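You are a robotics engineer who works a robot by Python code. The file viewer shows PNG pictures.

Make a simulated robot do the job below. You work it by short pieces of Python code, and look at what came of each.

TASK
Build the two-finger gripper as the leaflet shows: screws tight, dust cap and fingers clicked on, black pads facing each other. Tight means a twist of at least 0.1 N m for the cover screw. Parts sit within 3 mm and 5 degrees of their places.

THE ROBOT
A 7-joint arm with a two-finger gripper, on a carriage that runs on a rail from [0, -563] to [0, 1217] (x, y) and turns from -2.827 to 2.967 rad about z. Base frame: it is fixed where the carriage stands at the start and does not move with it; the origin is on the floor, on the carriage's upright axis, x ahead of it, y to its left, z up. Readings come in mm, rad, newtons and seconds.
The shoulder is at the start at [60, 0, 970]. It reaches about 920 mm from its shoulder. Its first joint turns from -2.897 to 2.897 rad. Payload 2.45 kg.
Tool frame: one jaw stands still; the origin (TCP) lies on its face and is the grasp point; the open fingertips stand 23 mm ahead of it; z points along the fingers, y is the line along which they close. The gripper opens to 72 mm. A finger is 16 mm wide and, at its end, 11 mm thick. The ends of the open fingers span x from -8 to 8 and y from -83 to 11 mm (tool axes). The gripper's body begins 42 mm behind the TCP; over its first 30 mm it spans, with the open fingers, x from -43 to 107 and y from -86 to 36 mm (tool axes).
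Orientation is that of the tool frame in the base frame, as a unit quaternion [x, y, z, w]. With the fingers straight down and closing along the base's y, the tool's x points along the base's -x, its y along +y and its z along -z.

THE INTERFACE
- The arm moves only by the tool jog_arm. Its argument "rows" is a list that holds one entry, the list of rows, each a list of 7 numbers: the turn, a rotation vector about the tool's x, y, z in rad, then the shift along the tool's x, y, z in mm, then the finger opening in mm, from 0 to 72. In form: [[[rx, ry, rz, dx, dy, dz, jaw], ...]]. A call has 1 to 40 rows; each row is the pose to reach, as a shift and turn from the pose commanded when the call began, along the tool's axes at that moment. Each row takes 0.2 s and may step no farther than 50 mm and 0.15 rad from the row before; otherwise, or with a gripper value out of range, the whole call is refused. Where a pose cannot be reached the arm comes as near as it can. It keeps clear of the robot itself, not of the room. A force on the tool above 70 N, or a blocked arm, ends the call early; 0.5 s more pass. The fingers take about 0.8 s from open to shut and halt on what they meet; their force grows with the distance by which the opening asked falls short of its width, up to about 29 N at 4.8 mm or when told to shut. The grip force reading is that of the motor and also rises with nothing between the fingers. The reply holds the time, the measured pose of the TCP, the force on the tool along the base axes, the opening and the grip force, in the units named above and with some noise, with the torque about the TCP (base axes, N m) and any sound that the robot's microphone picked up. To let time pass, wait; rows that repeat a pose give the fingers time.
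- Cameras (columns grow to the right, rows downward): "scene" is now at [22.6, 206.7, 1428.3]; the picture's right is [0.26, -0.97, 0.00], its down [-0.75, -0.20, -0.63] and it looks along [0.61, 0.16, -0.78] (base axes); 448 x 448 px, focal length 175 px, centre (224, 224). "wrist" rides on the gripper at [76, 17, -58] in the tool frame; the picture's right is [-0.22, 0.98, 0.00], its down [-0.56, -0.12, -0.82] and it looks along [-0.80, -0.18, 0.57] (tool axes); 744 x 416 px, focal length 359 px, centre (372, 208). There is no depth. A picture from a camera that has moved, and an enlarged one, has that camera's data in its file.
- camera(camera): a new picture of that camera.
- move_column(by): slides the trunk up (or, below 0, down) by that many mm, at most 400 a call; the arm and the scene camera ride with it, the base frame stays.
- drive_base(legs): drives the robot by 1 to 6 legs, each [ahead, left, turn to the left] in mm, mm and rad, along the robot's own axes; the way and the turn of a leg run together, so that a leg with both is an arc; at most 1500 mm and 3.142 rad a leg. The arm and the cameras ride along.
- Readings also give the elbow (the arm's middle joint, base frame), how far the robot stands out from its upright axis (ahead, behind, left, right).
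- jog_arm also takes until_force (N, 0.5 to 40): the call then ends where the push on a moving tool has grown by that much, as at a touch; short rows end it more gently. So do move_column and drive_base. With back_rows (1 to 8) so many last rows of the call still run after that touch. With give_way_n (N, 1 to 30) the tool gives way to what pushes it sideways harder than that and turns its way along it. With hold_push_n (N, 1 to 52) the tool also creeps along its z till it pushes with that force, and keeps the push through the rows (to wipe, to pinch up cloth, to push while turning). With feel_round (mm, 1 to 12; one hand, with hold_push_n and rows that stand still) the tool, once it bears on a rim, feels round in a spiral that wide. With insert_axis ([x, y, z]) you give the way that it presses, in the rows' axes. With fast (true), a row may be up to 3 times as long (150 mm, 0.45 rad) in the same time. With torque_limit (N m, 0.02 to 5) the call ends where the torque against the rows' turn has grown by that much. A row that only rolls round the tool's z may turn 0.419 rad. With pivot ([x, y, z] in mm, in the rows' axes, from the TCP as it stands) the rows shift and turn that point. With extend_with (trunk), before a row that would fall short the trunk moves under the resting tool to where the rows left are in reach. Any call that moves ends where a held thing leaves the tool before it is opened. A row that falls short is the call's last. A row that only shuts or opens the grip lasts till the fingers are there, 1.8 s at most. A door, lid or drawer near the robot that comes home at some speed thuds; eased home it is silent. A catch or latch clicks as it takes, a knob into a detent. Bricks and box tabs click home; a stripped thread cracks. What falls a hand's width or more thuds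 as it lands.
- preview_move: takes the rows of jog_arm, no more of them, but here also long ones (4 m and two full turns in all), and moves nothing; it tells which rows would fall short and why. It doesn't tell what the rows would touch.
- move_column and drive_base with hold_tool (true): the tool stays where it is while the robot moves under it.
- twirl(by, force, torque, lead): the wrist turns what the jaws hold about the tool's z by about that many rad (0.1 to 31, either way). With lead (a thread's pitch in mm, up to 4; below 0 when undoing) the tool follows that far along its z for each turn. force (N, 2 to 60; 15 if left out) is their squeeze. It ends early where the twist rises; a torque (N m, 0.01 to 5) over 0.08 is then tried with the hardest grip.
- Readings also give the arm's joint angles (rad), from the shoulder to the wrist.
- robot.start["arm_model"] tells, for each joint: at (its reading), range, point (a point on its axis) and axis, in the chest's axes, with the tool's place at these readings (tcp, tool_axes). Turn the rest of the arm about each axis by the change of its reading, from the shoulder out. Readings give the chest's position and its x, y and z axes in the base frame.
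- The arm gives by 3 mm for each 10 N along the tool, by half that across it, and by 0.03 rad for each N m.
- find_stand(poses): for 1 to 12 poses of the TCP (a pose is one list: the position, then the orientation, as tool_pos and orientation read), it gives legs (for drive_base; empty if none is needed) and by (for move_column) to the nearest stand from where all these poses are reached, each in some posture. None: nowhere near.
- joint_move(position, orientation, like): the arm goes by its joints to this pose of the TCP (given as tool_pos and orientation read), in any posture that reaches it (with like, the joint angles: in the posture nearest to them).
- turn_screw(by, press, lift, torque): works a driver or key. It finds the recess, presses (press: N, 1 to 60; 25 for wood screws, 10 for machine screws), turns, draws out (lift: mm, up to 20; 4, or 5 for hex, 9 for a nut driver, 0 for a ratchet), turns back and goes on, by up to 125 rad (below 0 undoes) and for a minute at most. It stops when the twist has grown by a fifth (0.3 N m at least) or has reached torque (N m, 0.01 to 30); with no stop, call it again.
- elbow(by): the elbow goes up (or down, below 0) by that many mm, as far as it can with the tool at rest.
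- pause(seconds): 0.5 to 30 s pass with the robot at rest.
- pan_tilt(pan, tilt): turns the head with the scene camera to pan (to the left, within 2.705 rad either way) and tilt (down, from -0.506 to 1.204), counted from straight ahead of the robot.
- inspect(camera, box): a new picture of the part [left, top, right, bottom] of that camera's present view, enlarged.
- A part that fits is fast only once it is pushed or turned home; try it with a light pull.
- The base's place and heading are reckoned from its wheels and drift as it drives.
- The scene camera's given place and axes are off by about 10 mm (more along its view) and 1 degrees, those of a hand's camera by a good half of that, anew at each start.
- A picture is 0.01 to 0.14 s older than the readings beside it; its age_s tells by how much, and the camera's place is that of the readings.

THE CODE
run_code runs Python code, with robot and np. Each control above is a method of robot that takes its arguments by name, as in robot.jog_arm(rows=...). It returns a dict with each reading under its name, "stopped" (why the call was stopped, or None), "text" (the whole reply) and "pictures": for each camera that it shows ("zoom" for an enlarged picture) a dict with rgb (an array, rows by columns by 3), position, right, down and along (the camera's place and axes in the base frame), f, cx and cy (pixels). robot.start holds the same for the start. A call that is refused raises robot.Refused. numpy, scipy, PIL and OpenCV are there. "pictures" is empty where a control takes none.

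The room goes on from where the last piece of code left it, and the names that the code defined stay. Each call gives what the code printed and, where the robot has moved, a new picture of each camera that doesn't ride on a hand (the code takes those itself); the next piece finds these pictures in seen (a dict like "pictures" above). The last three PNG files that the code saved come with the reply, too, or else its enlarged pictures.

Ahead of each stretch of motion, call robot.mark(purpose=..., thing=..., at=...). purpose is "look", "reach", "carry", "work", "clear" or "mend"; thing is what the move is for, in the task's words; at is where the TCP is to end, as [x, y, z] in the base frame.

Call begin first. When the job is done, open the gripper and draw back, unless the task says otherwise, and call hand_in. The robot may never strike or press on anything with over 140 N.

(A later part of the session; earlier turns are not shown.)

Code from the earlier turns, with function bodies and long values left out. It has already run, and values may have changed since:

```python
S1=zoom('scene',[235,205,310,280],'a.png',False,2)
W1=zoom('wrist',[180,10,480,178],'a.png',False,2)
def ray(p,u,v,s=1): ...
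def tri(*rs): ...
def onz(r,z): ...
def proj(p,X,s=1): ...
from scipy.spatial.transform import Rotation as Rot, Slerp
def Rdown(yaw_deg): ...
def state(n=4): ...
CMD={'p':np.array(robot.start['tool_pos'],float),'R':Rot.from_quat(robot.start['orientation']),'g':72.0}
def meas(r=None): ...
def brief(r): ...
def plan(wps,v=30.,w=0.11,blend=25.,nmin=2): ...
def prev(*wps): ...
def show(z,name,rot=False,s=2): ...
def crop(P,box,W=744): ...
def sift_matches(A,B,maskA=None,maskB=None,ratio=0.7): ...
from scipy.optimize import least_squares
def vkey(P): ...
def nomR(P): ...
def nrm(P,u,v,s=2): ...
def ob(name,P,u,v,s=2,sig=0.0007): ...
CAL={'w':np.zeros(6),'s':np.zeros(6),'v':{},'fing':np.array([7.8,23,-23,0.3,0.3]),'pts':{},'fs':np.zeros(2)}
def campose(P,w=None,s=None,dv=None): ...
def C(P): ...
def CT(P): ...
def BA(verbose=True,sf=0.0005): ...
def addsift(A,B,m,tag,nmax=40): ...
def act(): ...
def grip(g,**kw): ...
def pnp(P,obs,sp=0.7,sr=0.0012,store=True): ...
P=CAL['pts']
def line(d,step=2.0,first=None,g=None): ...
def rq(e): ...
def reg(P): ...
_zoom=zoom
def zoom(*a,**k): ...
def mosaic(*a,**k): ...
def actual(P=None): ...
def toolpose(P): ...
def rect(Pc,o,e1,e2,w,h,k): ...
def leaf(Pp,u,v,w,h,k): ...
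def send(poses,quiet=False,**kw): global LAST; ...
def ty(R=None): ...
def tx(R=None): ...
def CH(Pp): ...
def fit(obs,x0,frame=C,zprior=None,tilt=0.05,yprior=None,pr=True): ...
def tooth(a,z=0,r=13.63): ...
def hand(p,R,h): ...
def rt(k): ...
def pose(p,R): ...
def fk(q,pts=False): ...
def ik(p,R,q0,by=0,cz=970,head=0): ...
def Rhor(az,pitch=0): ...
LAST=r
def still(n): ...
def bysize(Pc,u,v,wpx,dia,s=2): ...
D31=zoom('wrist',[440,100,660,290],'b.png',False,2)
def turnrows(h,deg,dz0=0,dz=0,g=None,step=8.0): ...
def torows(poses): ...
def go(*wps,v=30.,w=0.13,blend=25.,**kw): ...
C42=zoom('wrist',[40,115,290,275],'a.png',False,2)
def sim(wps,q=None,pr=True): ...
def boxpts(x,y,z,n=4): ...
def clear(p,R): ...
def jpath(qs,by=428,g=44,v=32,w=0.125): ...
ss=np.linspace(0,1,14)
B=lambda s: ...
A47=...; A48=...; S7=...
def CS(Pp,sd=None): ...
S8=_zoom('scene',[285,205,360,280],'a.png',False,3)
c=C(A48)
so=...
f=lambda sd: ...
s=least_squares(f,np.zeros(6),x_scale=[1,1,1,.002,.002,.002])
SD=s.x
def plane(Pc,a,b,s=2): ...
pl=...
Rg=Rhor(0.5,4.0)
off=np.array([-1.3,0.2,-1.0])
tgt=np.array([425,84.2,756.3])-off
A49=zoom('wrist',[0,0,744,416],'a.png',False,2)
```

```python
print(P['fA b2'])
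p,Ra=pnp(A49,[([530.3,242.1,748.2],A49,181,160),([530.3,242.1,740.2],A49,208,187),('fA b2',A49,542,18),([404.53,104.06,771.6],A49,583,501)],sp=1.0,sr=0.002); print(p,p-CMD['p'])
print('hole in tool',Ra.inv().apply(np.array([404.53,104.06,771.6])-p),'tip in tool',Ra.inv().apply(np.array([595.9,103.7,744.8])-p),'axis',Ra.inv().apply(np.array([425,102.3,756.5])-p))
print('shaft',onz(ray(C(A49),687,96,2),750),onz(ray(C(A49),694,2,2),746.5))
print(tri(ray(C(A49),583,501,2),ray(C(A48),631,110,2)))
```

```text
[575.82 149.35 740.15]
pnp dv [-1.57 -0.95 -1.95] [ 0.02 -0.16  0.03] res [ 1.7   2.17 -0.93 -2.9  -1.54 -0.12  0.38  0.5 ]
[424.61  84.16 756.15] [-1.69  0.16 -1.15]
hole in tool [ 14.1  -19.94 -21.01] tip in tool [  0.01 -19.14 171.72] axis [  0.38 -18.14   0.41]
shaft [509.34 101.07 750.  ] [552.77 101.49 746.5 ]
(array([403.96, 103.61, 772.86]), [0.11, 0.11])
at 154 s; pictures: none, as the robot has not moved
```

```python
send([(CMD['p']+[0,0.7,0.2],CMD['R'],36),(CMD['p']+[0,0.7,0.2],CMD['R'],0)])
DRV2=(CMD['p'].copy(),CMD['R'])
A50=zoom('wrist',[0,0,744,416],'b.png',False,2)
S10=_zoom('scene',[345,235,420,310])
tip_t=np.array([0,-16.6,171.7])
qa,_=ik([425,90,870],Rg,np.array(LAST['joint angles']),428)
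Rv=Rdown(-10); pend=np.array([545.2,306.8,820.2+22])-Rv.apply(tip_t)-np.array([-1.5,1,0.3])
qb,e=ik(pend,Rv,np.array([0.2,0.45,0,1.75,-0.25,1.1,-0.3]),428); print(qa,qb,e)
wj=jpath([qa,qb],g=0); wj[0]=(np.array([425,90,870.]),Rg,0); wj[-1]=(pend,Rv,0)
for p,R,g in wj: print(p,p+R.apply(tip_t))
prev(*wj)
```

```text
t 155.3 pos [424.1  85.7 756.8] cmd [426.3  84.7 757.5] rot err [ 0.01  0.05 -0.18] F [-0.5, 0.6, 0.6] M [0.01, -0.02, 0.08] gap 32.6 gf 28.8 stop None
    joint angles: [1.206, 1.171, 0.148, 2.087, 1.491, 1.71, -0.684] | joints allow a turn about the tool's z of: [3.665, -2.269]
[ 1.18  0.87  0.13  2.23  1.53  1.66 -0.51] [ 0.21  0.42 -0.01  1.67 -0.33  1.23 -0.38] 0.00013451070752701656
[425.  90. 870.] [596.13 108.09 858.02]
[450.14 125.93 883.36] [613.59 178.83 867.71]
[468.29 162.09 894.04] [617.12 246.11 870.66]
[480.2  196.54 902.19] [608.78 306.13 867.36]
[487.33 229.61 908.6 ] [589.98 358.71 858.06]
[490.33 255.94 913.13] [566.63 395.04 845.4 ]
[491.4  277.07 917.07] [541.44 417.75 830.69]
[492.2  293.74 921.68] [516.54 427.08 814.98]
[494.15 304.28 927.44] [498.42 423.05 802.42]
[498.44 310.74 935.64] [487.94 408.77 794.1 ]
[506.43 314.45 948.14] [487.1  385.34 792.07]
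[517.44 316.43 964.24] [496.79 359.05 798.37]
[531.64 318.43 985.26] [516.35 331.97 813.98]
[ 549.58  322.15 1013.6 ] [546.7 305.8 841.9]
every row is in reach
at 155 s; pictures: scene, b.png
```

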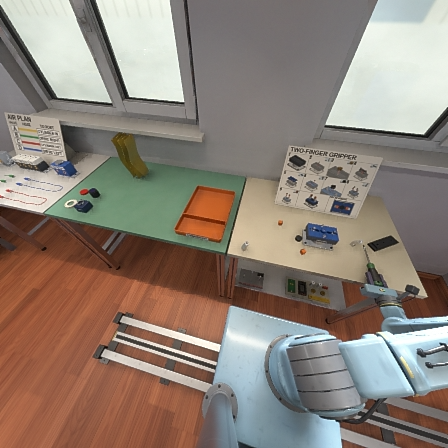

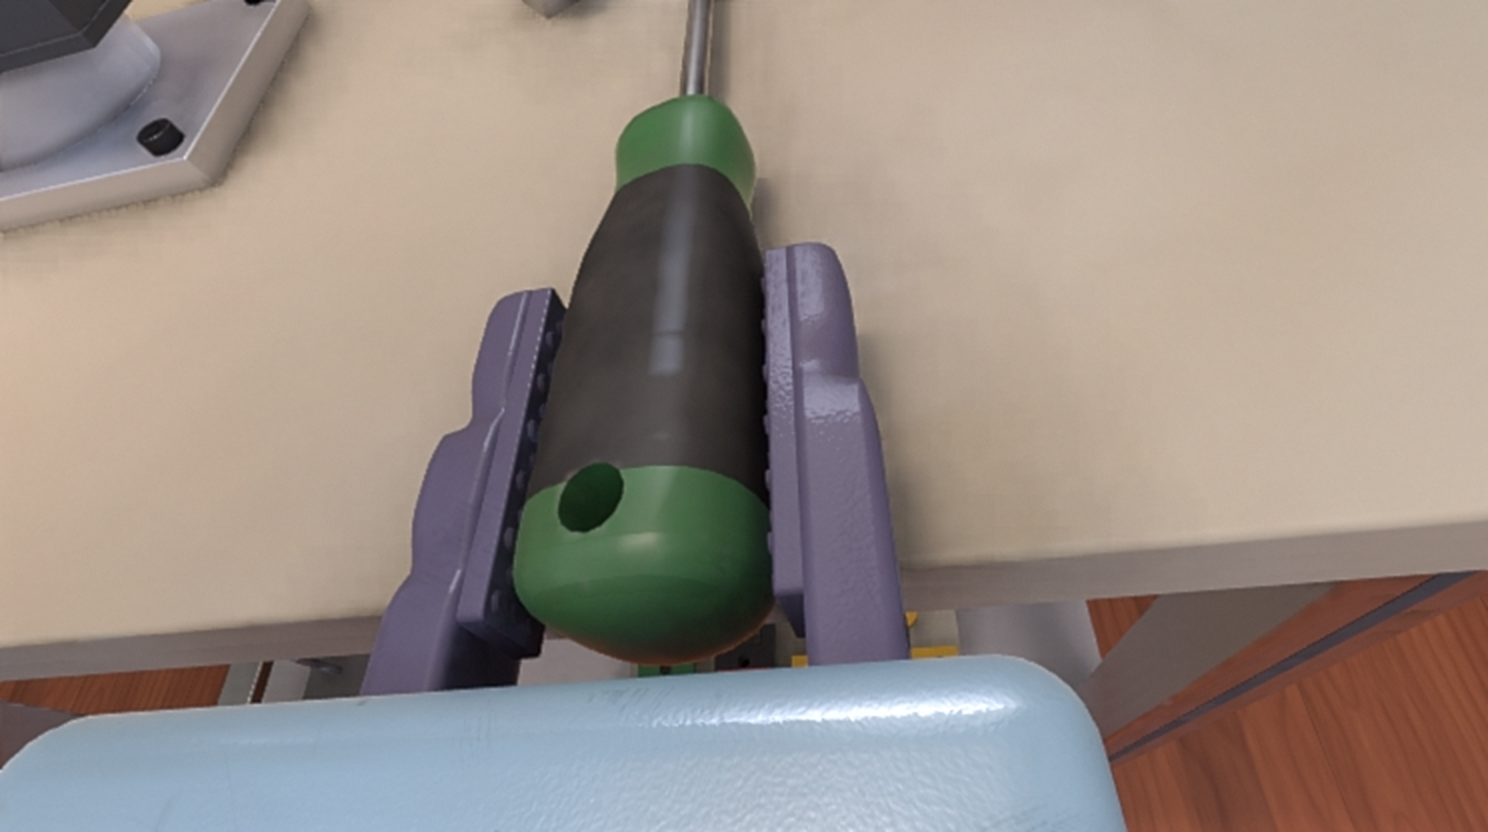

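```python
t0=np.array([596,106,858.]);t1=pend+Rv.apply(tip_t)+[0,0,18]
wk=[((1-s)*t0+s*t1+[0,0,60*s*(1-s)]-R.apply(tip_t),R,0) for s,(p,R,g) in zip(ss,wj)]
WK=wk
wps=[(CMD['p']+[0,0,70],Rg,0)]+wk+[(pend-[0,0,8],Rv,0)]
pv=robot.preview_move(rows=[torows(wps)])['text']; print(pv); sim(wps)
if pv.startswith('every'):
    robot.mark(purpose='carry',thing='screwdriver',at=[548,323,997])
    go(*wps,blend=12)
    act()
    A51=zoom('wrist',[0,0,744,416],'a.png',False,2)
    S11=_zoom('scene',[295,185,370,260],'b.png',False,3)
```

```text
every row is in reach
  end [ 0.42  0.44  0.28  1.69 -0.47  1.21 -0.25] min [ 0.42  0.43  0.09  1.03 -0.48  1.21 -0.67] max [ 1.2   1.14  0.28  2.21  1.52  2.07 -0.22] err 0.0 maxstep 0.22
t 161.9 pos [ 548.   322.7 1002.6] cmd [ 549.58  322.15 1005.6 ] rot err [ 0.11 -0.01 -0.1 ] F [-0.3, -1.2, -0.7] M [0.01, 0.0, 0.02] gap 32.6 gf 29.2 stop None
    joint angles: [0.428, 0.445, 0.293, 1.691, -0.475, 1.206, -0.246] | joints allow a turn about the tool's z of: [5.411, -3.142]
actual [ 547.99  321.89 1003.27] off [-1.6  -0.26 -2.33] rot [ 0.13 -0.05 -0.05]
at 162 s; pictures: scene, a.png, b.png
```

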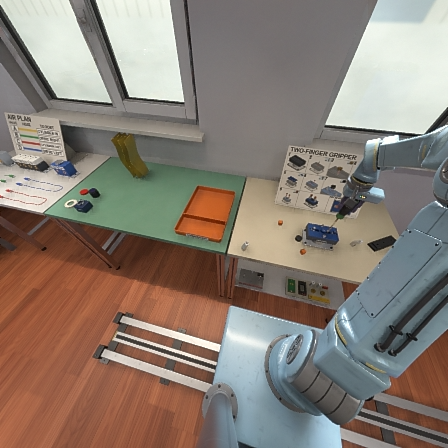

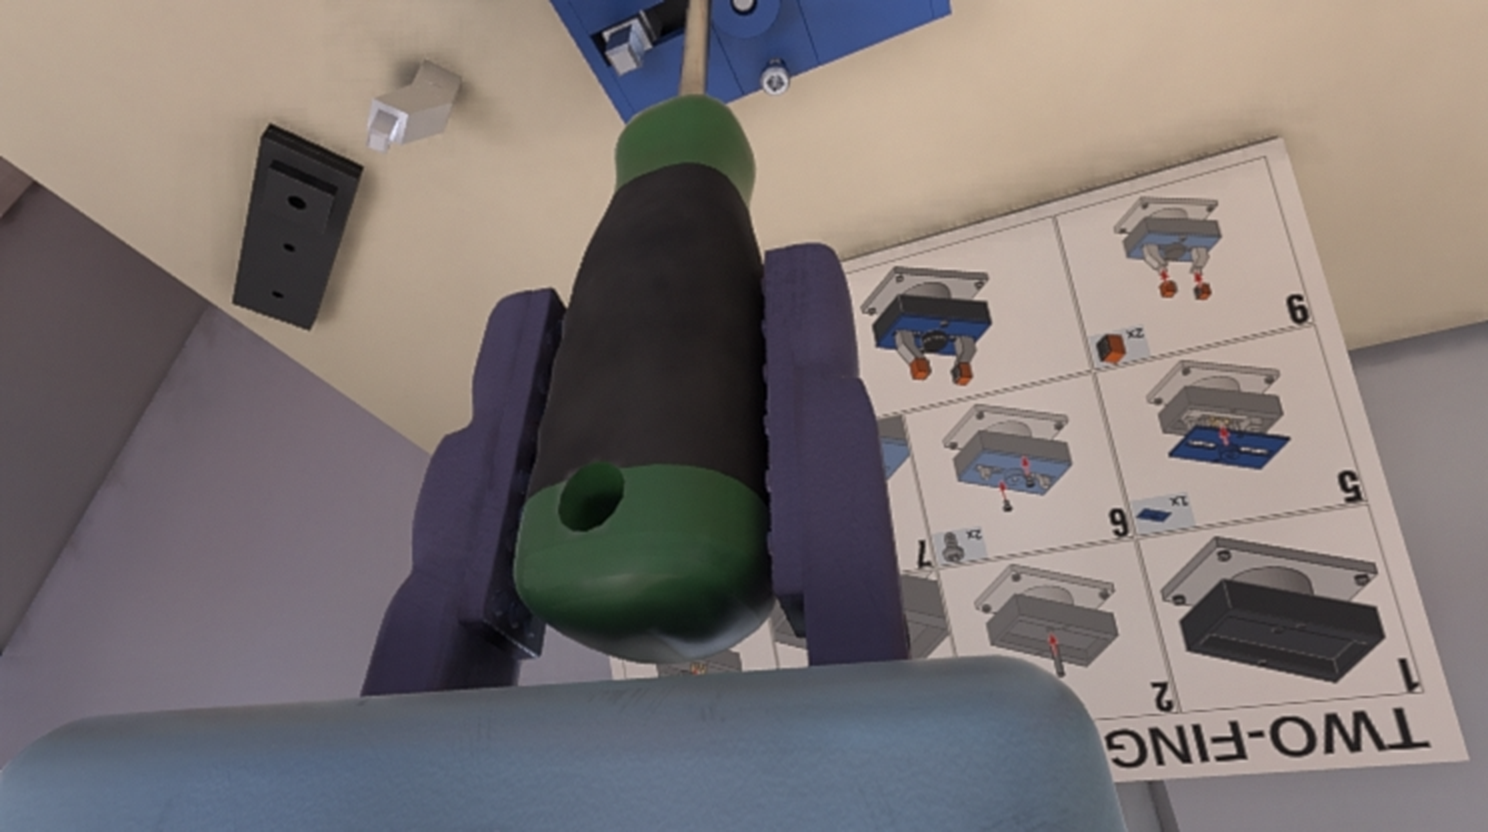

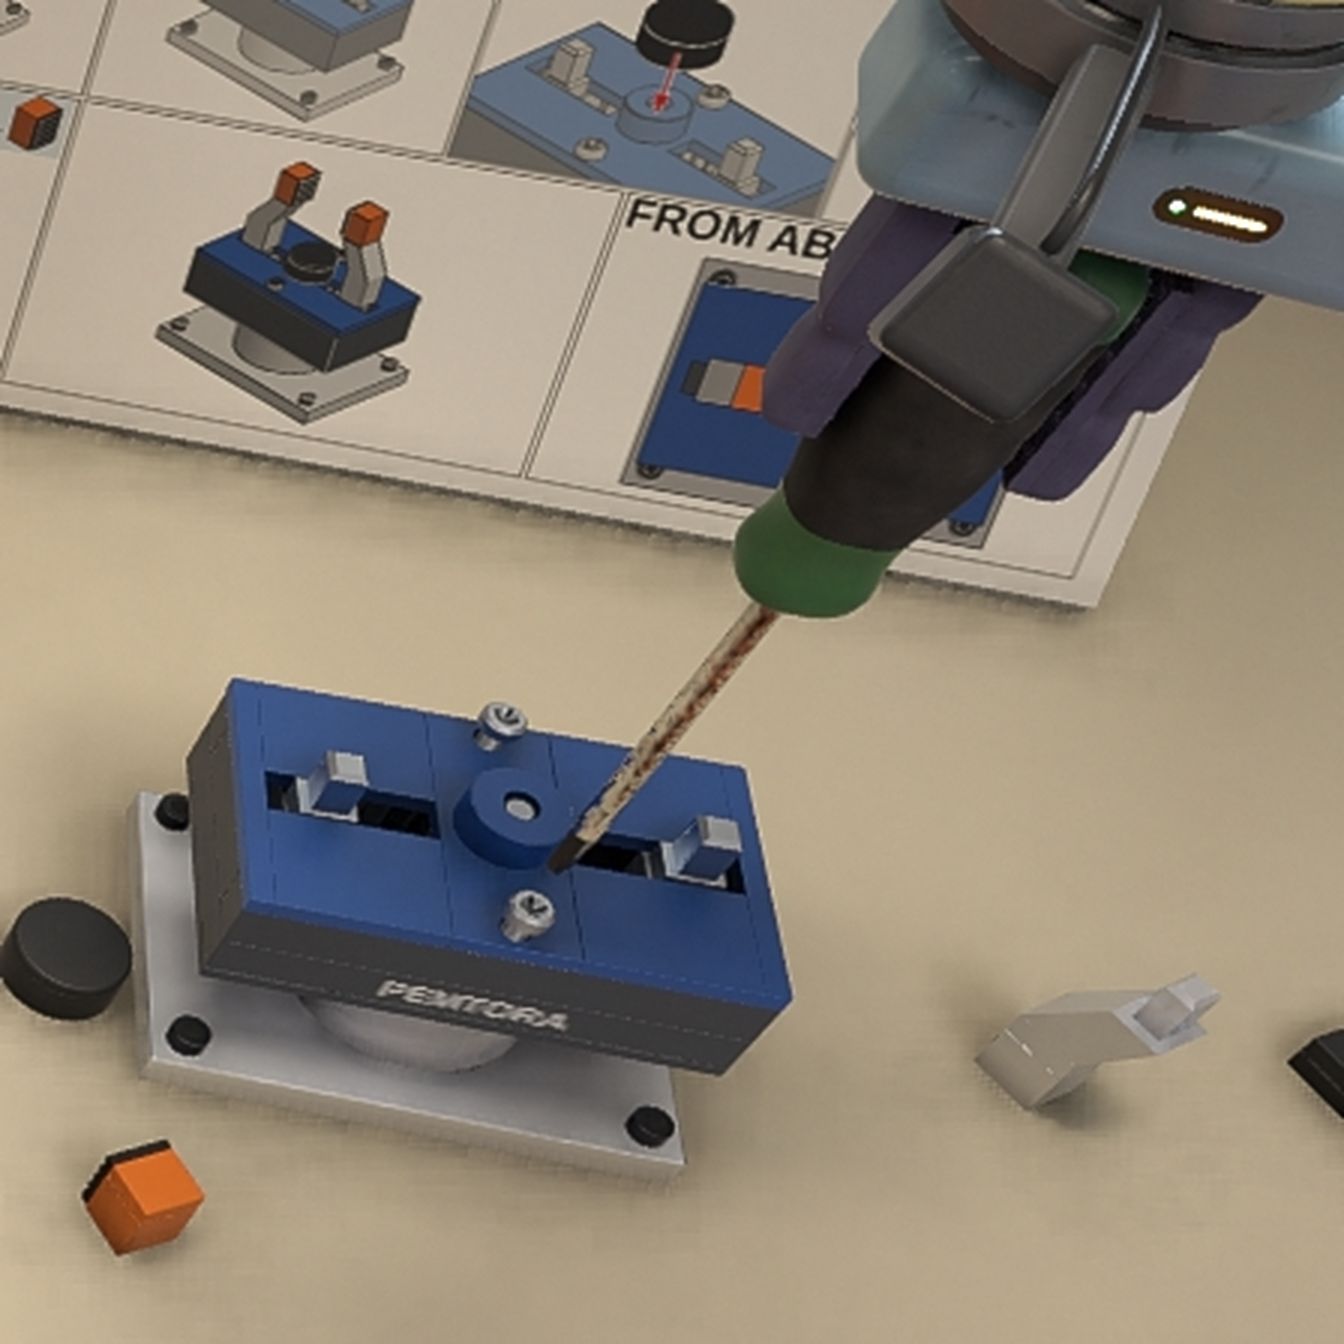

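```python
S12=_zoom('scene',[318,226,334,242],'a.png',False,2)
B51=zoom('wrist',[270,0,490,123],'b.png',False,2)
p,Ra=actual(); print('tip by arm',p+Ra.apply(tip_t))
c=CS(S11); e=np.array([533,907])-proj(c,[545.23,306.8,820.2],3); print(e)
for z in (830.5,831.5,832.5): print(onz(ray(c,*(np.array([554,871])-e),3),z))
```

```text
tip by arm [545.24 305.92 831.53]
[-2.86  3.67]
[548.67 306.09 830.5 ]
[547.79 306.61 831.5 ]
[546.92 307.13 832.5 ]
at 162 s; pictures: a.png, b.png
```

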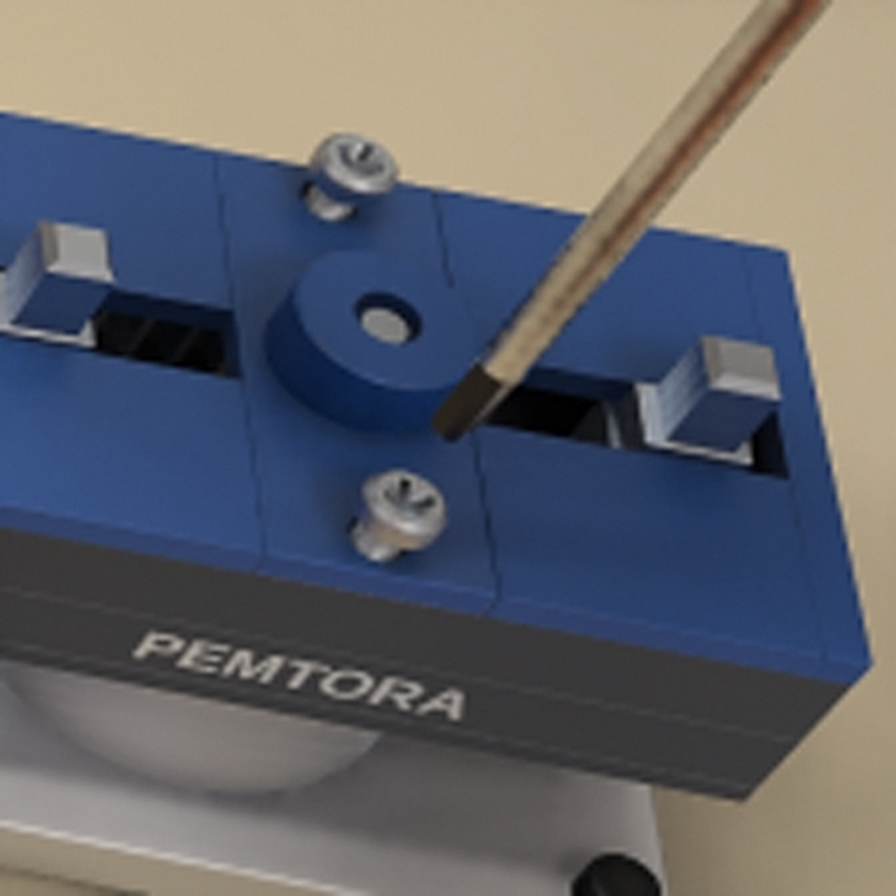

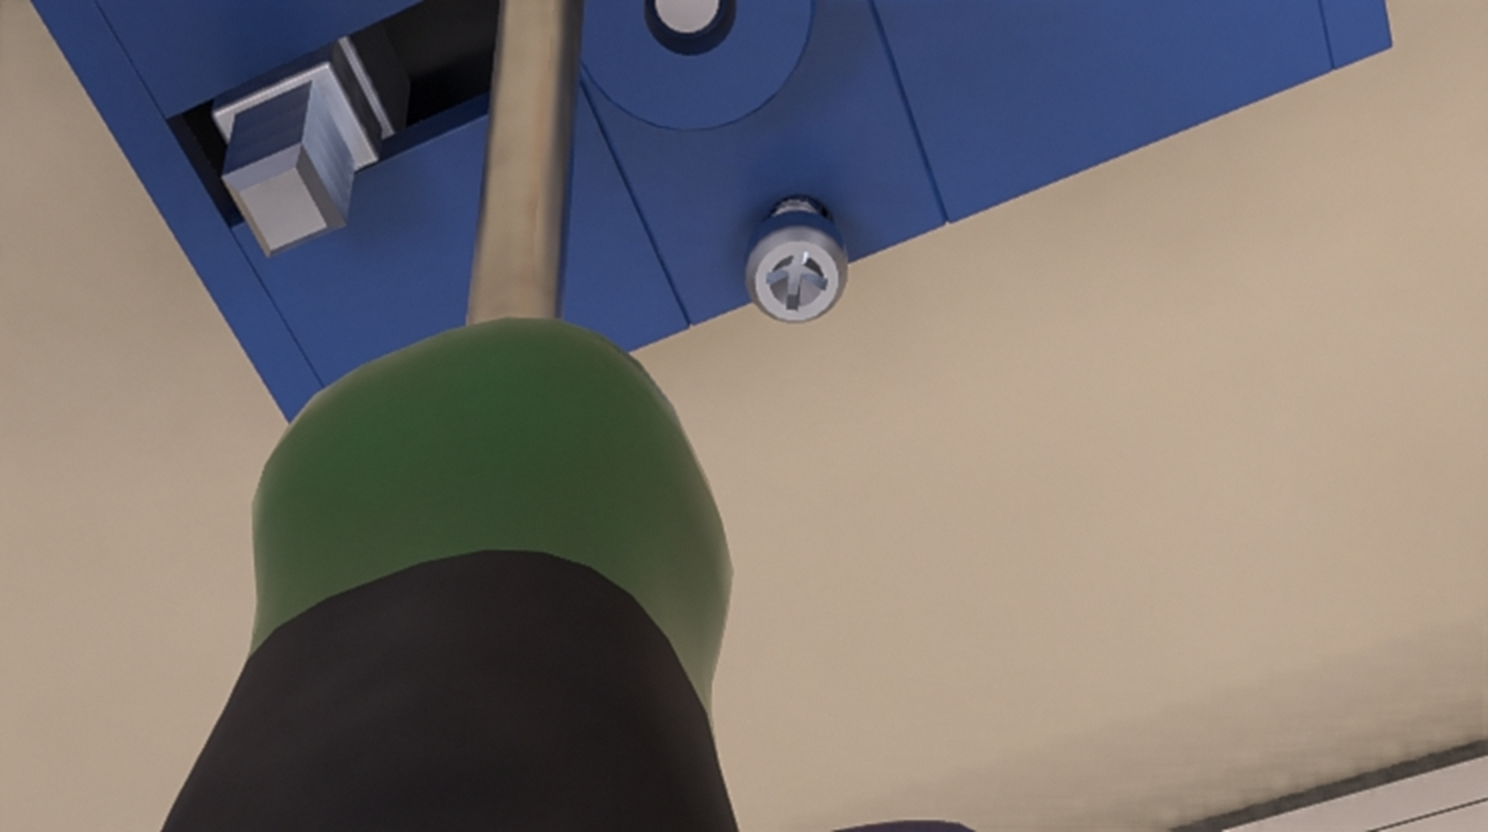

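```python
p,Ra=pnp(B51,[([605.27,306.9,819.9],B51,796,280),([575.7,264.0,825.9],B51,285,210),([610.5,369.4,809.7],B51,1393,46),([610.7,292.4,809.7],B51,691,326),('fingertop',A51,378,145),('fA b2',A51,422,59)],sp=1.0,sr=0.0015); print(p,p+Ra.apply(tip_t))
c=CS(S12); e=np.array([406,495])-proj(c,[545.23,306.8,820.2],2); print(e, np.array([357,159])-proj(c,[605.27,306.9,819.9],2))
def shaftxy(pl,z):
    A=np.array([n[:2] for o,n in pl]);b=np.array([n@o-n[2]*z for o,n in pl]); return np.linalg.solve(A,b)
pl=[plane(c,np.array([496,376])-e,np.array([798,0])-e),plane(C(B51),(541,2),(515,316))]
print([shaftxy(pl,z) for z in (832,900,1003)], p+Ra.apply([0,-16.6,0]))
for z in (831.5,833.5): print(onz(ray(c,*(np.array([444,433])-e),2),z))
```

```text
pnp dv [ 1.22 -0.27 -0.28] [ 0.02 -0.03 -0.06] res [ 0.05  1.17  2.3   1.53 -0.62 -1.03 -1.26 -0.66 -2.86 -1.61  2.39  0.53]
[ 549.21  321.62 1002.99] [546.55 305.71 831.25]
[-6.89  2.13] [-8.44  3.76]
[array([490.85, 340.44]), array([479.44, 346.38]), array([462.15, 355.38])] [ 546.3   305.28 1002.95]
[547.41 306.59 831.5 ]
[545.66 307.63 833.5 ]
at 162 s; pictures: none, as the robot has not moved
```

```python
robot.mark(purpose='work',thing='front cover screw',at=[548,323,983])
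send([(CMD['p']+[-1.2,0.1,-5.5],CMD['R'],0)])
r=robot.turn_screw(by=48,press=10,lift=4,torque=0.25); LAST=r; print(r['text'])
A52=zoom('wrist',[0,0,744,416],'a.png',False,2)
S13=_zoom('scene',[305,215,345,255],'b.png',False,2)
```

```text
t 162.6 pos [547.8 321.  999. ] cmd [ 548.38  322.25 1000.1 ] rot err [ 0.1  -0.12 -0.1 ] F [0.4, -0.8, -0.2] M [0.02, 0.01, 0.03] gap 32.6 gf 28.8 stop None
    joint angles: [0.428, 0.447, 0.293, 1.702, -0.471, 1.189, -0.239] | joints allow a turn about the tool's z of: [5.411, -3.142]
t: 226.5
tool_pos: [548.1, 317.8, 989.6]
orientation: [-0.576, 0.816, 0.039, -0.025]
force: [-0.6, -1.1, -0.5]
moment: [0.02, 0.0, -0.02]
finger_gap: 32.5
grasp_force: 29.4
joint angles: [-0.529, 1.279, -1.801, 1.655, 0.339, 2.313, 2.995]
elbow: [413.3, 590.9, 1097.1]
trunk travel left (down, up): [-454.0, 136.0]
robot x, y, heading: [2.0, 428.3, -0.0]
stands out: [635.0, 228.0, 998.0, 1203.0]
chest position: [0.4, 429.7, 970.8]
chest axes: [[1.0, -0.0031, 0.0001], [0.0031, 1.0, 0.0], [-0.0001, 0.0, 1.0]]
head pan, tilt: [0.262, 0.89]
turned: 4.712
stopped: the bit has found no recess
at 227 s; pictures: scene, a.png, b.png
```

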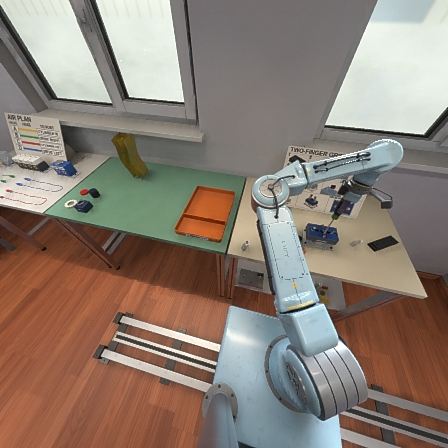

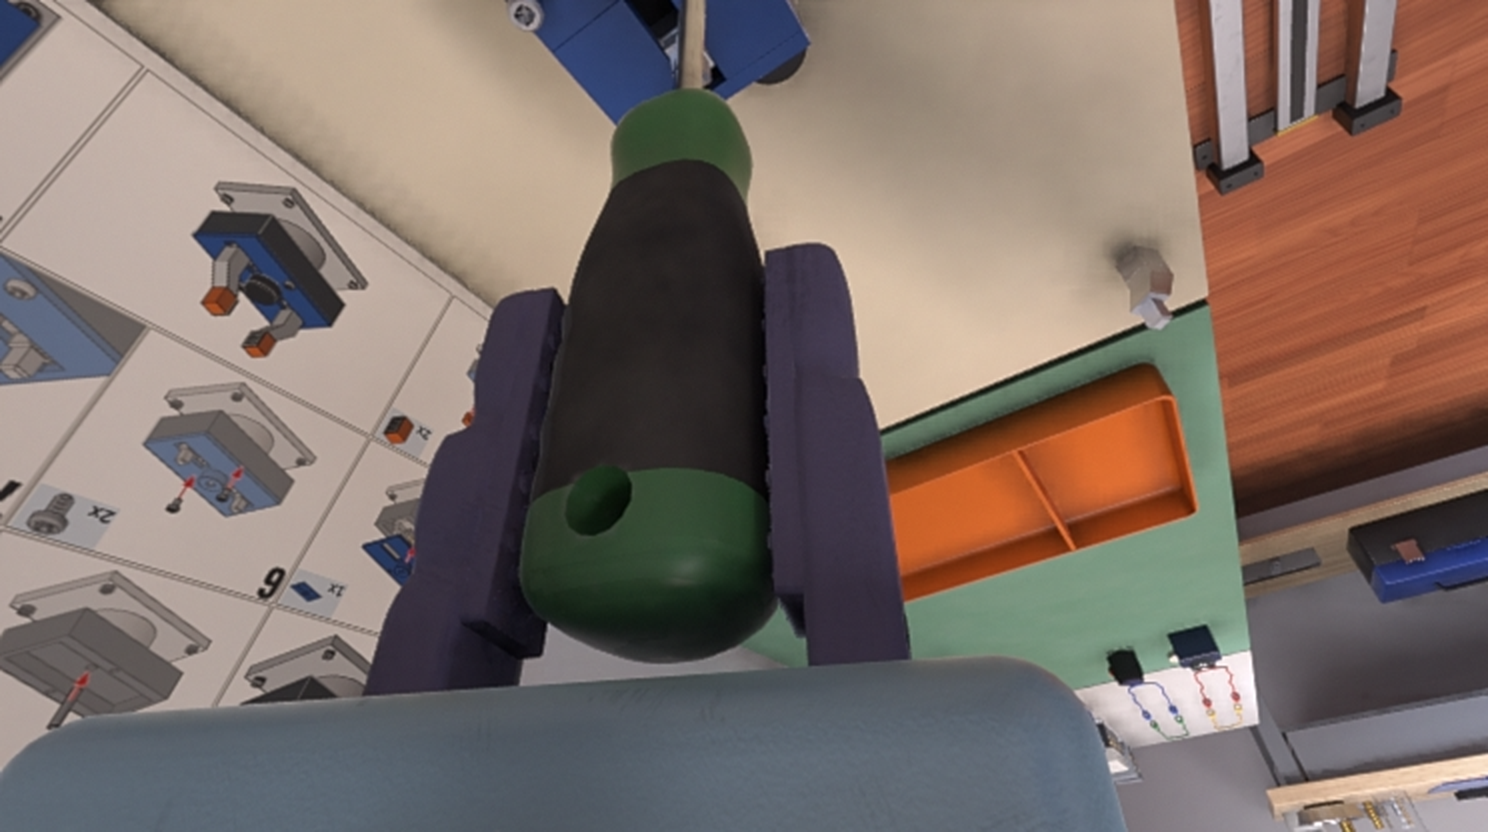

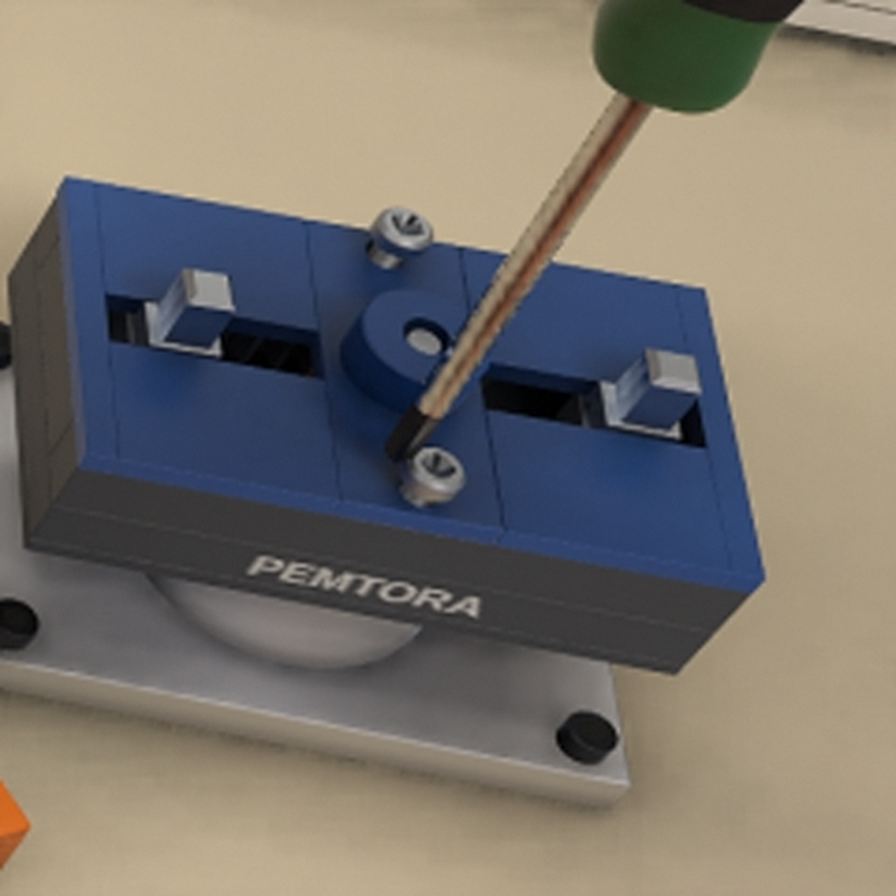

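```python
CMD['p'],CMD['R']=meas()
B52=zoom('wrist',[220,0,440,123],'b.png',False,2)
S14=_zoom('scene',[295,185,370,260],'a.png',False,3)
c=CS(S13); print(c['position'],CS(S12)['position'])
e=np.array([405,224])-proj(c,[605.27,306.9,819.9],2); print(e,proj(c,[545.23,306.8,820.2],2)+e,proj(c,[545.23,306.8,819.2],2)+e)
p,Ra=actual(); print(p+Ra.apply(tip_t),Ra.apply([0,0,1]))
for z in (818,820,822): print(onz(ray(c,*(np.array([395,456])-e),2),z))
ct=CT(A51)
def onx(r,x): o,d=r; return o+d*(x-o[0])/d[0]
for Pp,h,n in ((A51,(591,497),(696,95)),(A52,(598,500),(691,88))): print(onz(ray(CT(Pp),*h,2),-21),onz(ray(CT(Pp),*n,2),64))
```

```text
[  17.16  620.5  1436.42] [  17.26  620.5  1435.82]
[-5.74  1.47] [438.16 460.23] [435.83 463.25]
[549.17 317.42 816.35] [-0.08  0.03 -1.  ]
[546.14 313.63 818.  ]
[544.43 314.62 820.  ]
[542.72 315.62 822.  ]
[ 14.84 -18.7  -21.  ] [ 11.  -10.7  64. ]
[ 14.02 -18.19 -21.  ] [ 12.5  -11.22  64.  ]
at 227 s; pictures: b.png, a.png
```

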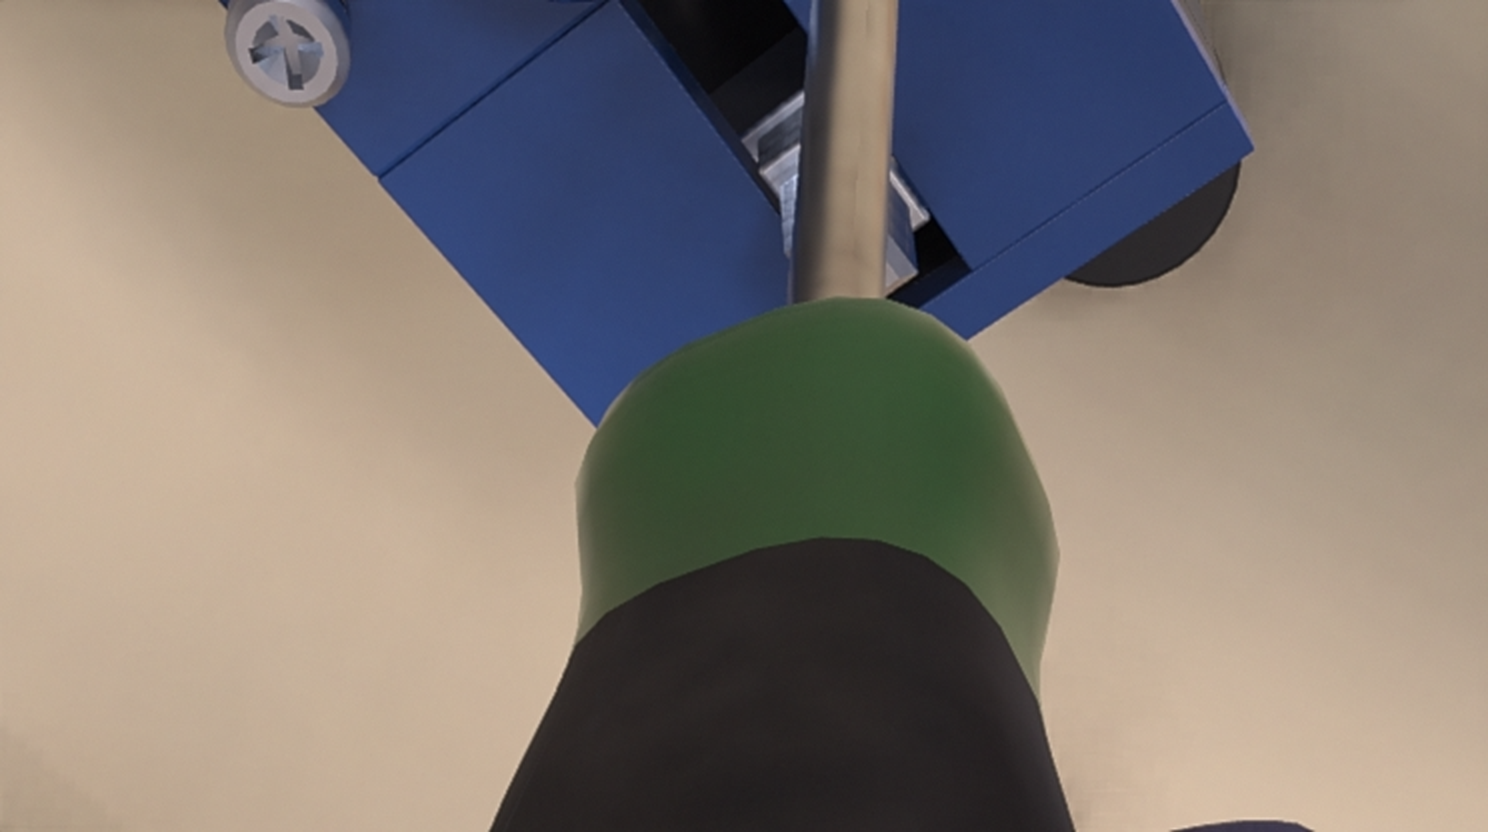

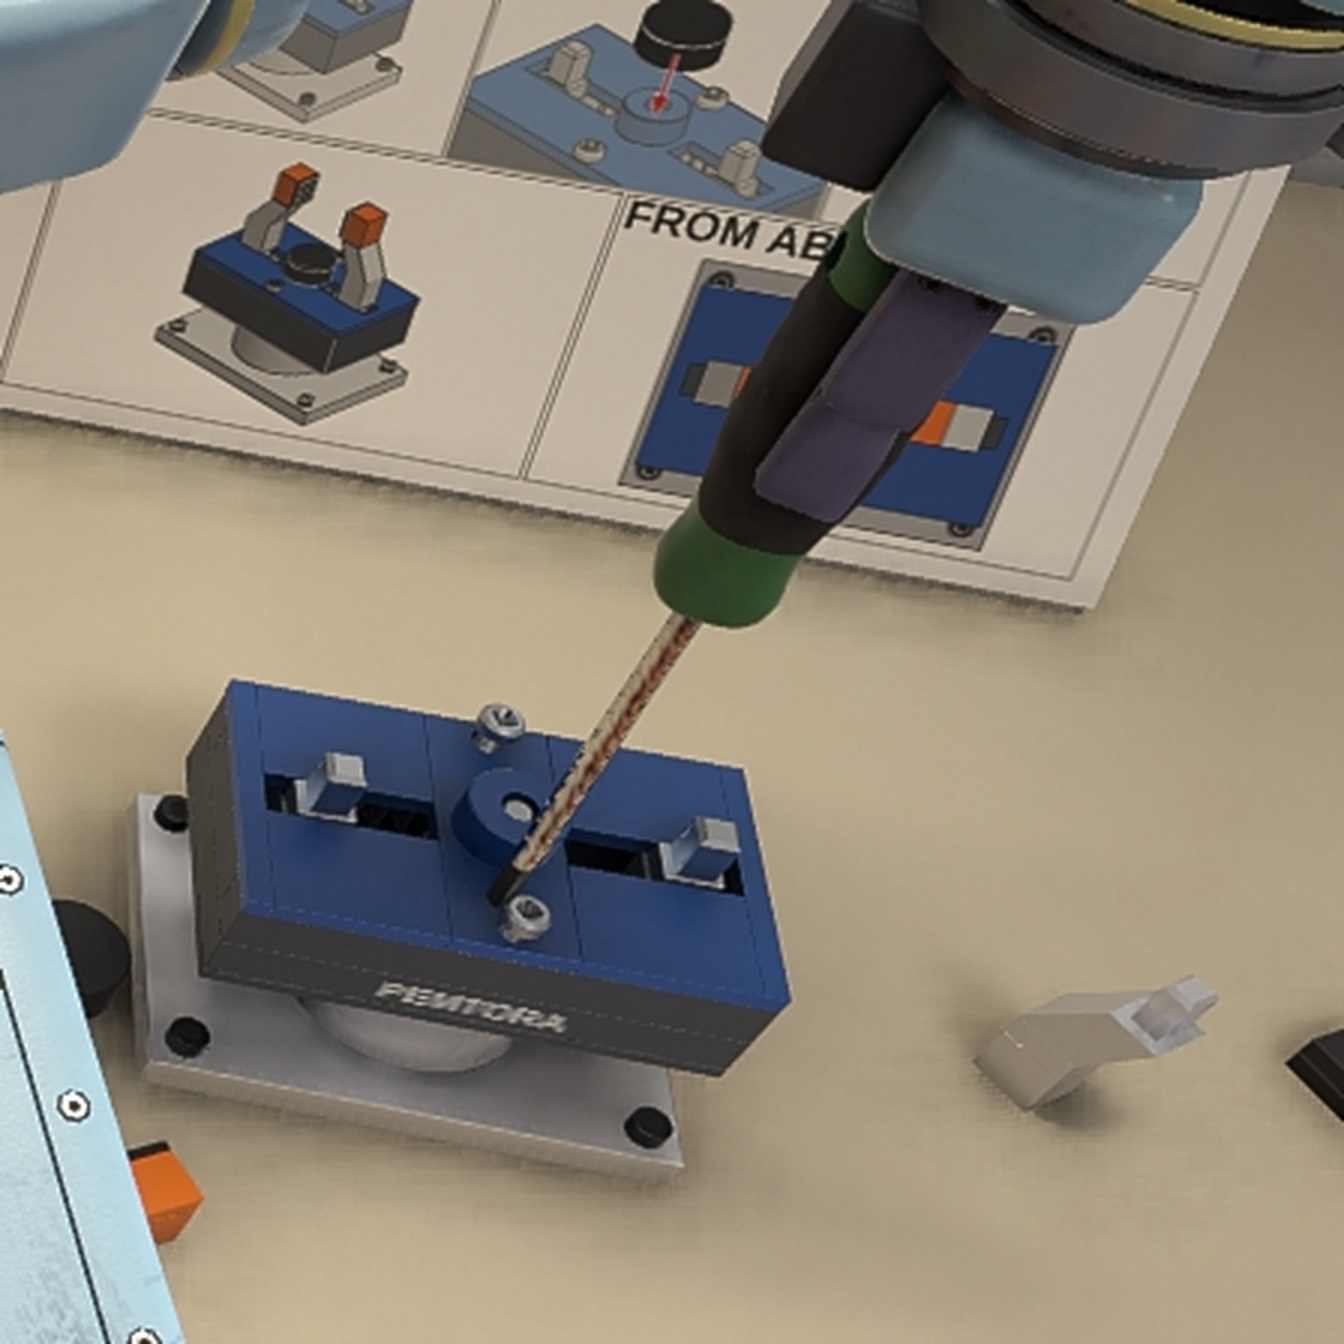

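```python
p,Ra=pnp(B52,[([605.27,306.9,819.9],B52,286,53),([538.5,369.2,809.7],B52,1255,150),([610.6,322.4,809.7],B52,378,179),([568.4,363.3,809.7],B52,972,271)],sp=1.2,sr=0.0015); print(p)
c=CS(S14); e=np.array([503,718])-proj(c,[605.27,306.9,819.9],3); print(e)
pl=[plane(c,np.array([519,869])-e,np.array([686,621])-e,3),plane(C(B52),(856,2),(837,297))]
L=np.array([[*shaftxy(pl,z),z] for z in (817,900,989)]); print(L); print(Ra.inv().apply(L-p))
o,d=ray(CS(S13),*(np.array([395,456])-[-5.74,1.47]),2); o2,n2=pl[1]; X=o+d*((o2-o)@n2)/(d@n2); print('end',X,Ra.inv().apply(X-p))
# shaft plane of the wrist camera in the tool frame: y as a function of x at the tip
for Pp,a,b in ((B51,(541,2),(515,316)),(B52,(856,2),(837,297))):
    o,n=plane(CT(Pp),a,b); print([[(x,round((n@o-n[0]*x-n[2]*z)/n[1],2)) for x in xs] for z,xs in ((171.7,(0,2,4.4)),(0,(0,)))])
```

```text
pnp dv [-0.64  0.32 -0.44] [-0.01  0.01  0.01] res [ 0.71  1.22  0.33 -0.05 -0.74 -1.1  -0.27 -0.27]
[547.54 317.25 988.41]
[-4.82  2.26]
[[545.97 313.54 817.  ]
 [553.92 312.68 900.  ]
 [562.44 311.75 989.  ]]
[[  4.76 -15.51 170.69]
 [  2.57 -15.63  87.33]
 [  0.21 -15.76  -2.05]]
end [546.14 313.63 818.  ] [  4.61 -15.55 169.68]
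[[(0, np.float64(-14.74)), (2, np.float64(-14.0)), (4.4, np.float64(-13.11))], [(0, np.float64(-15.97))]]
[[(0, np.float64(-17.22)), (2, np.float64(-16.5)), (4.4, np.float64(-15.64))], [(0, np.float64(-15.85))]]
at 227 s; pictures: none, as the robot has not moved
```

```python
tip_t=np.array([4.75,-15.55,171.5]); ax_t=tip_t-[0.25,-15.8,0]; ax_t/=np.linalg.norm(ax_t)
Rfix=Rot.align_vectors([[0,0,1]],[ax_t])[0]
def dpose(tip,yaw): R=Rdown(yaw)*Rfix; return (np.array(tip,float)-R.apply(tip_t),R,0)
tipnow=CMD['p']+CMD['R'].apply(tip_t); print(tipnow)
rows=[(CMD['p']+[0,0,4],CMD['R'],0)]
R1=Rot.from_euler('z',3,degrees=True)*CMD['R']; rows.append((tipnow+[0,0,12]-R1.apply(tip_t),R1,0))
ys=np.r_[-280,np.linspace(-268,95,22),105,110]
for i,y in enumerate(ys):
    s=i/(len(ys)-1); rows.append(dpose((1-s)*(tipnow+[0,0,22])+s*np.array([545.2,306.8,836]),y))
rows+= [dpose([545.2,306.8,831],110),dpose([545.2,306.8,827],110)]
pv=robot.preview_move(rows=[torows(rows)])['text']; print(pv)
if pv.startswith('every'):
    robot.mark(purpose='mend',thing='screwdriver',at=rows[-1][0].tolist())
    send(rows,fast=True)
    p,Ra=act(); print(p+Ra.apply(tip_t))
    B53=zoom('wrist',[220,0,520,168],'b.png',False,2)
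    S15=_zoom('scene',[305,215,345,255],'a.png',False,2)
```

```text
[546.39 314.12 817.38]
every row is in reach
t 232.8 pos [530.3 300.8 999. ] cmd [530.27 301.63 998.54] rot err [-0.01 -0.18 -0.05] F [0.7, -0.2, -0.6] M [-0.02, 0.01, -0.02] gap 32.5 gf 28.8 stop None
    joint angles: [0.197, 0.415, -0.099, 1.74, -0.248, 1.176, -2.574] | joints allow a turn about the tool's z of: [6.283, -1.047]
actual [531.49 300.88 997.99] off [ 1.23 -0.76 -0.56] rot [-0.01 -0.11 -0.03]
[546.75 306.   826.47]
at 233 s; pictures: scene, b.png, a.png
```

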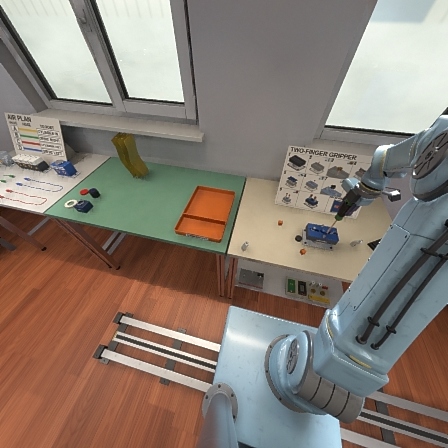

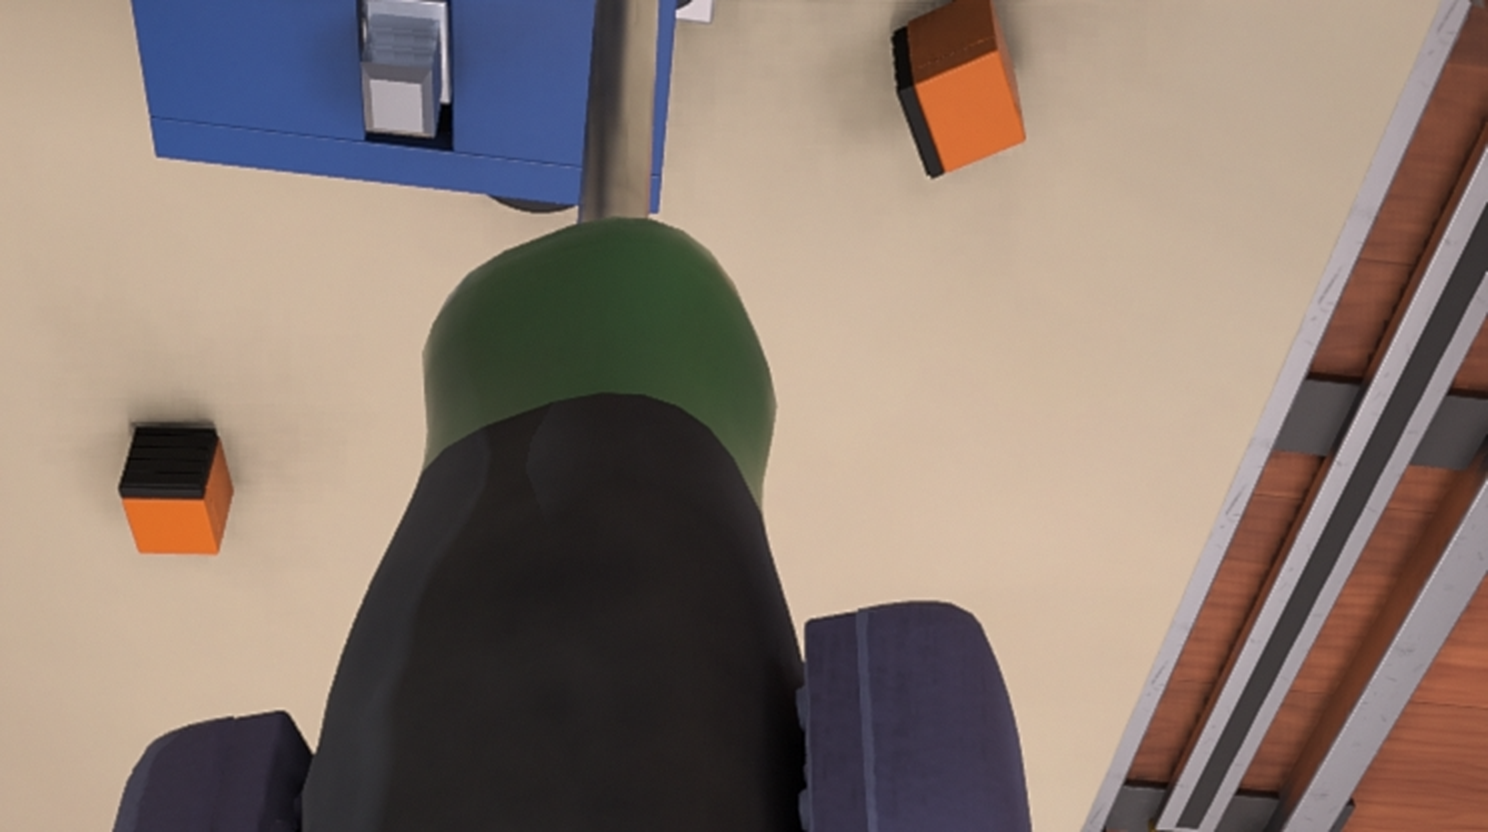

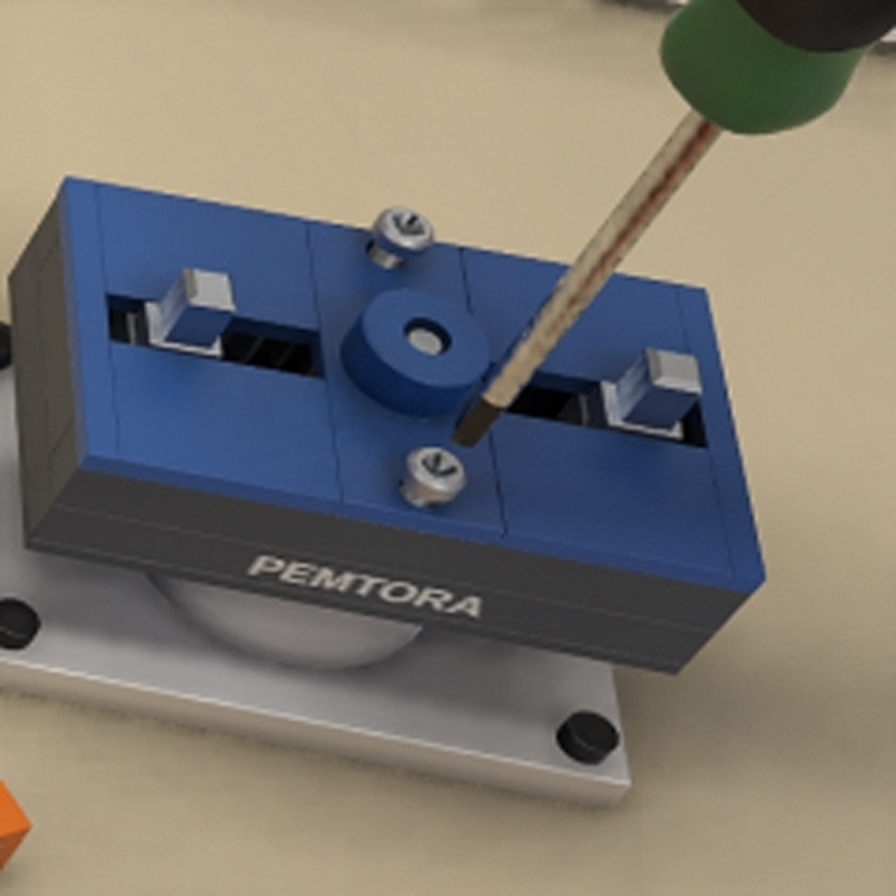

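```python
p,Ra=pnp(B53,[([610.5,369.4,809.7],B53,156,157),([538.5,369.2,809.7],B53,659,214),([568.4,363.3,809.7],B53,454,151),('padA c',B53,139,553),('padA b',B53,219,554)],sp=1.0,sr=0.0015); print(p,p+Ra.apply(tip_t))
c=CS(S15); e=np.array([405,224])-proj(c,[605.27,306.9,819.9],2); print(e)
pl=[plane(c,np.array([491,401])-e,np.array([708,118])-e),plane(C(B53),(628,2),(614,218))]
print([shaftxy(pl,z) for z in (826,900)])
o,d=ray(c,*(np.array([461,442])-e),2); o2,n2=pl[1]; print('end',o+d*((o2-o)@n2)/(d@n2))
print('head',[proj(c,[545.23,306.8,z],2)+e for z in (819,818.5)])
print('padB',[tri(ray(C(B53),*a,2),ray(CS(S8),*b,3)) for a,b in [((1026,139),(324,856)),((997,52),(384,840)),((914,86),(351,792)),((944,174),(294,808))]])
```

```text
pnp dv [-1.26 -0.56 -0.08] [0.05 0.04 0.06] res [ 0.37 -1.03 -0.26  0.01 -0.29 -0.25  0.66  0.74  0.1   1.04]
[530.23 300.31 997.91] [545.37 305.62 826.39]
[-5.88  2.33]
[array([545.33, 305.59]), array([545.25, 305.91])]
end [545.33 305.36 826.56]
head [array([435.34, 463.86]), array([434.18, 465.37])]
padB [(array([475.77, 378.31, 759.38]), [0.03, 0.03]), (array([484.12, 364.19, 759.61]), [0.31, 0.31]), (array([496.45, 371.5 , 759.42]), [0.36, 0.36]), (array([488.11, 385.55, 759.84]), [0.5, 0.5])]
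at 233 s; pictures: none, as the robot has not moved
```

```python
import inspect as _i
print(CMD)
print(LAST['text'])
Z0=_zoom('scene',[305,215,345,255],'a.png',False,2)
```

```text
{'p': array([530.27, 301.63, 998.54]), 'R': Rotation.from_matrix(array([[ 0.34, -0.94, -0.01],
                            [-0.94, -0.34,  0.03],
                            [-0.03, -0.  , -1.  ]])), 'g': 0, 'unsure': True}
t: 232.8
tool_pos: [530.3, 300.8, 999.0]
orientation: [0.819, -0.574, -0.009, -0.009]
force: [0.7, -0.2, -0.6]
moment: [-0.02, 0.01, -0.02]
finger_gap: 32.5
grasp_force: 28.8
joint angles: [0.197, 0.415, -0.099, 1.74, -0.248, 1.176, -2.574]
elbow: [254.5, 387.9, 1324.7]
joints allow a turn about the tool's z of: [6.283, -1.047]
trunk travel left (down, up): [-454.0, 136.0]
robot x, y, heading: [2.0, 428.3, -0.0]
stands out: [612.0, 228.0, 998.0, 1203.0]
chest position: [0.5, 429.6, 970.7]
chest axes: [[1.0, -0.0031, 0.0], [0.0031, 1.0, 0.0002], [0.0, -0.0002, 1.0]]
head pan, tilt: [0.262, 0.89]
at 233 s; pictures: a.png
```

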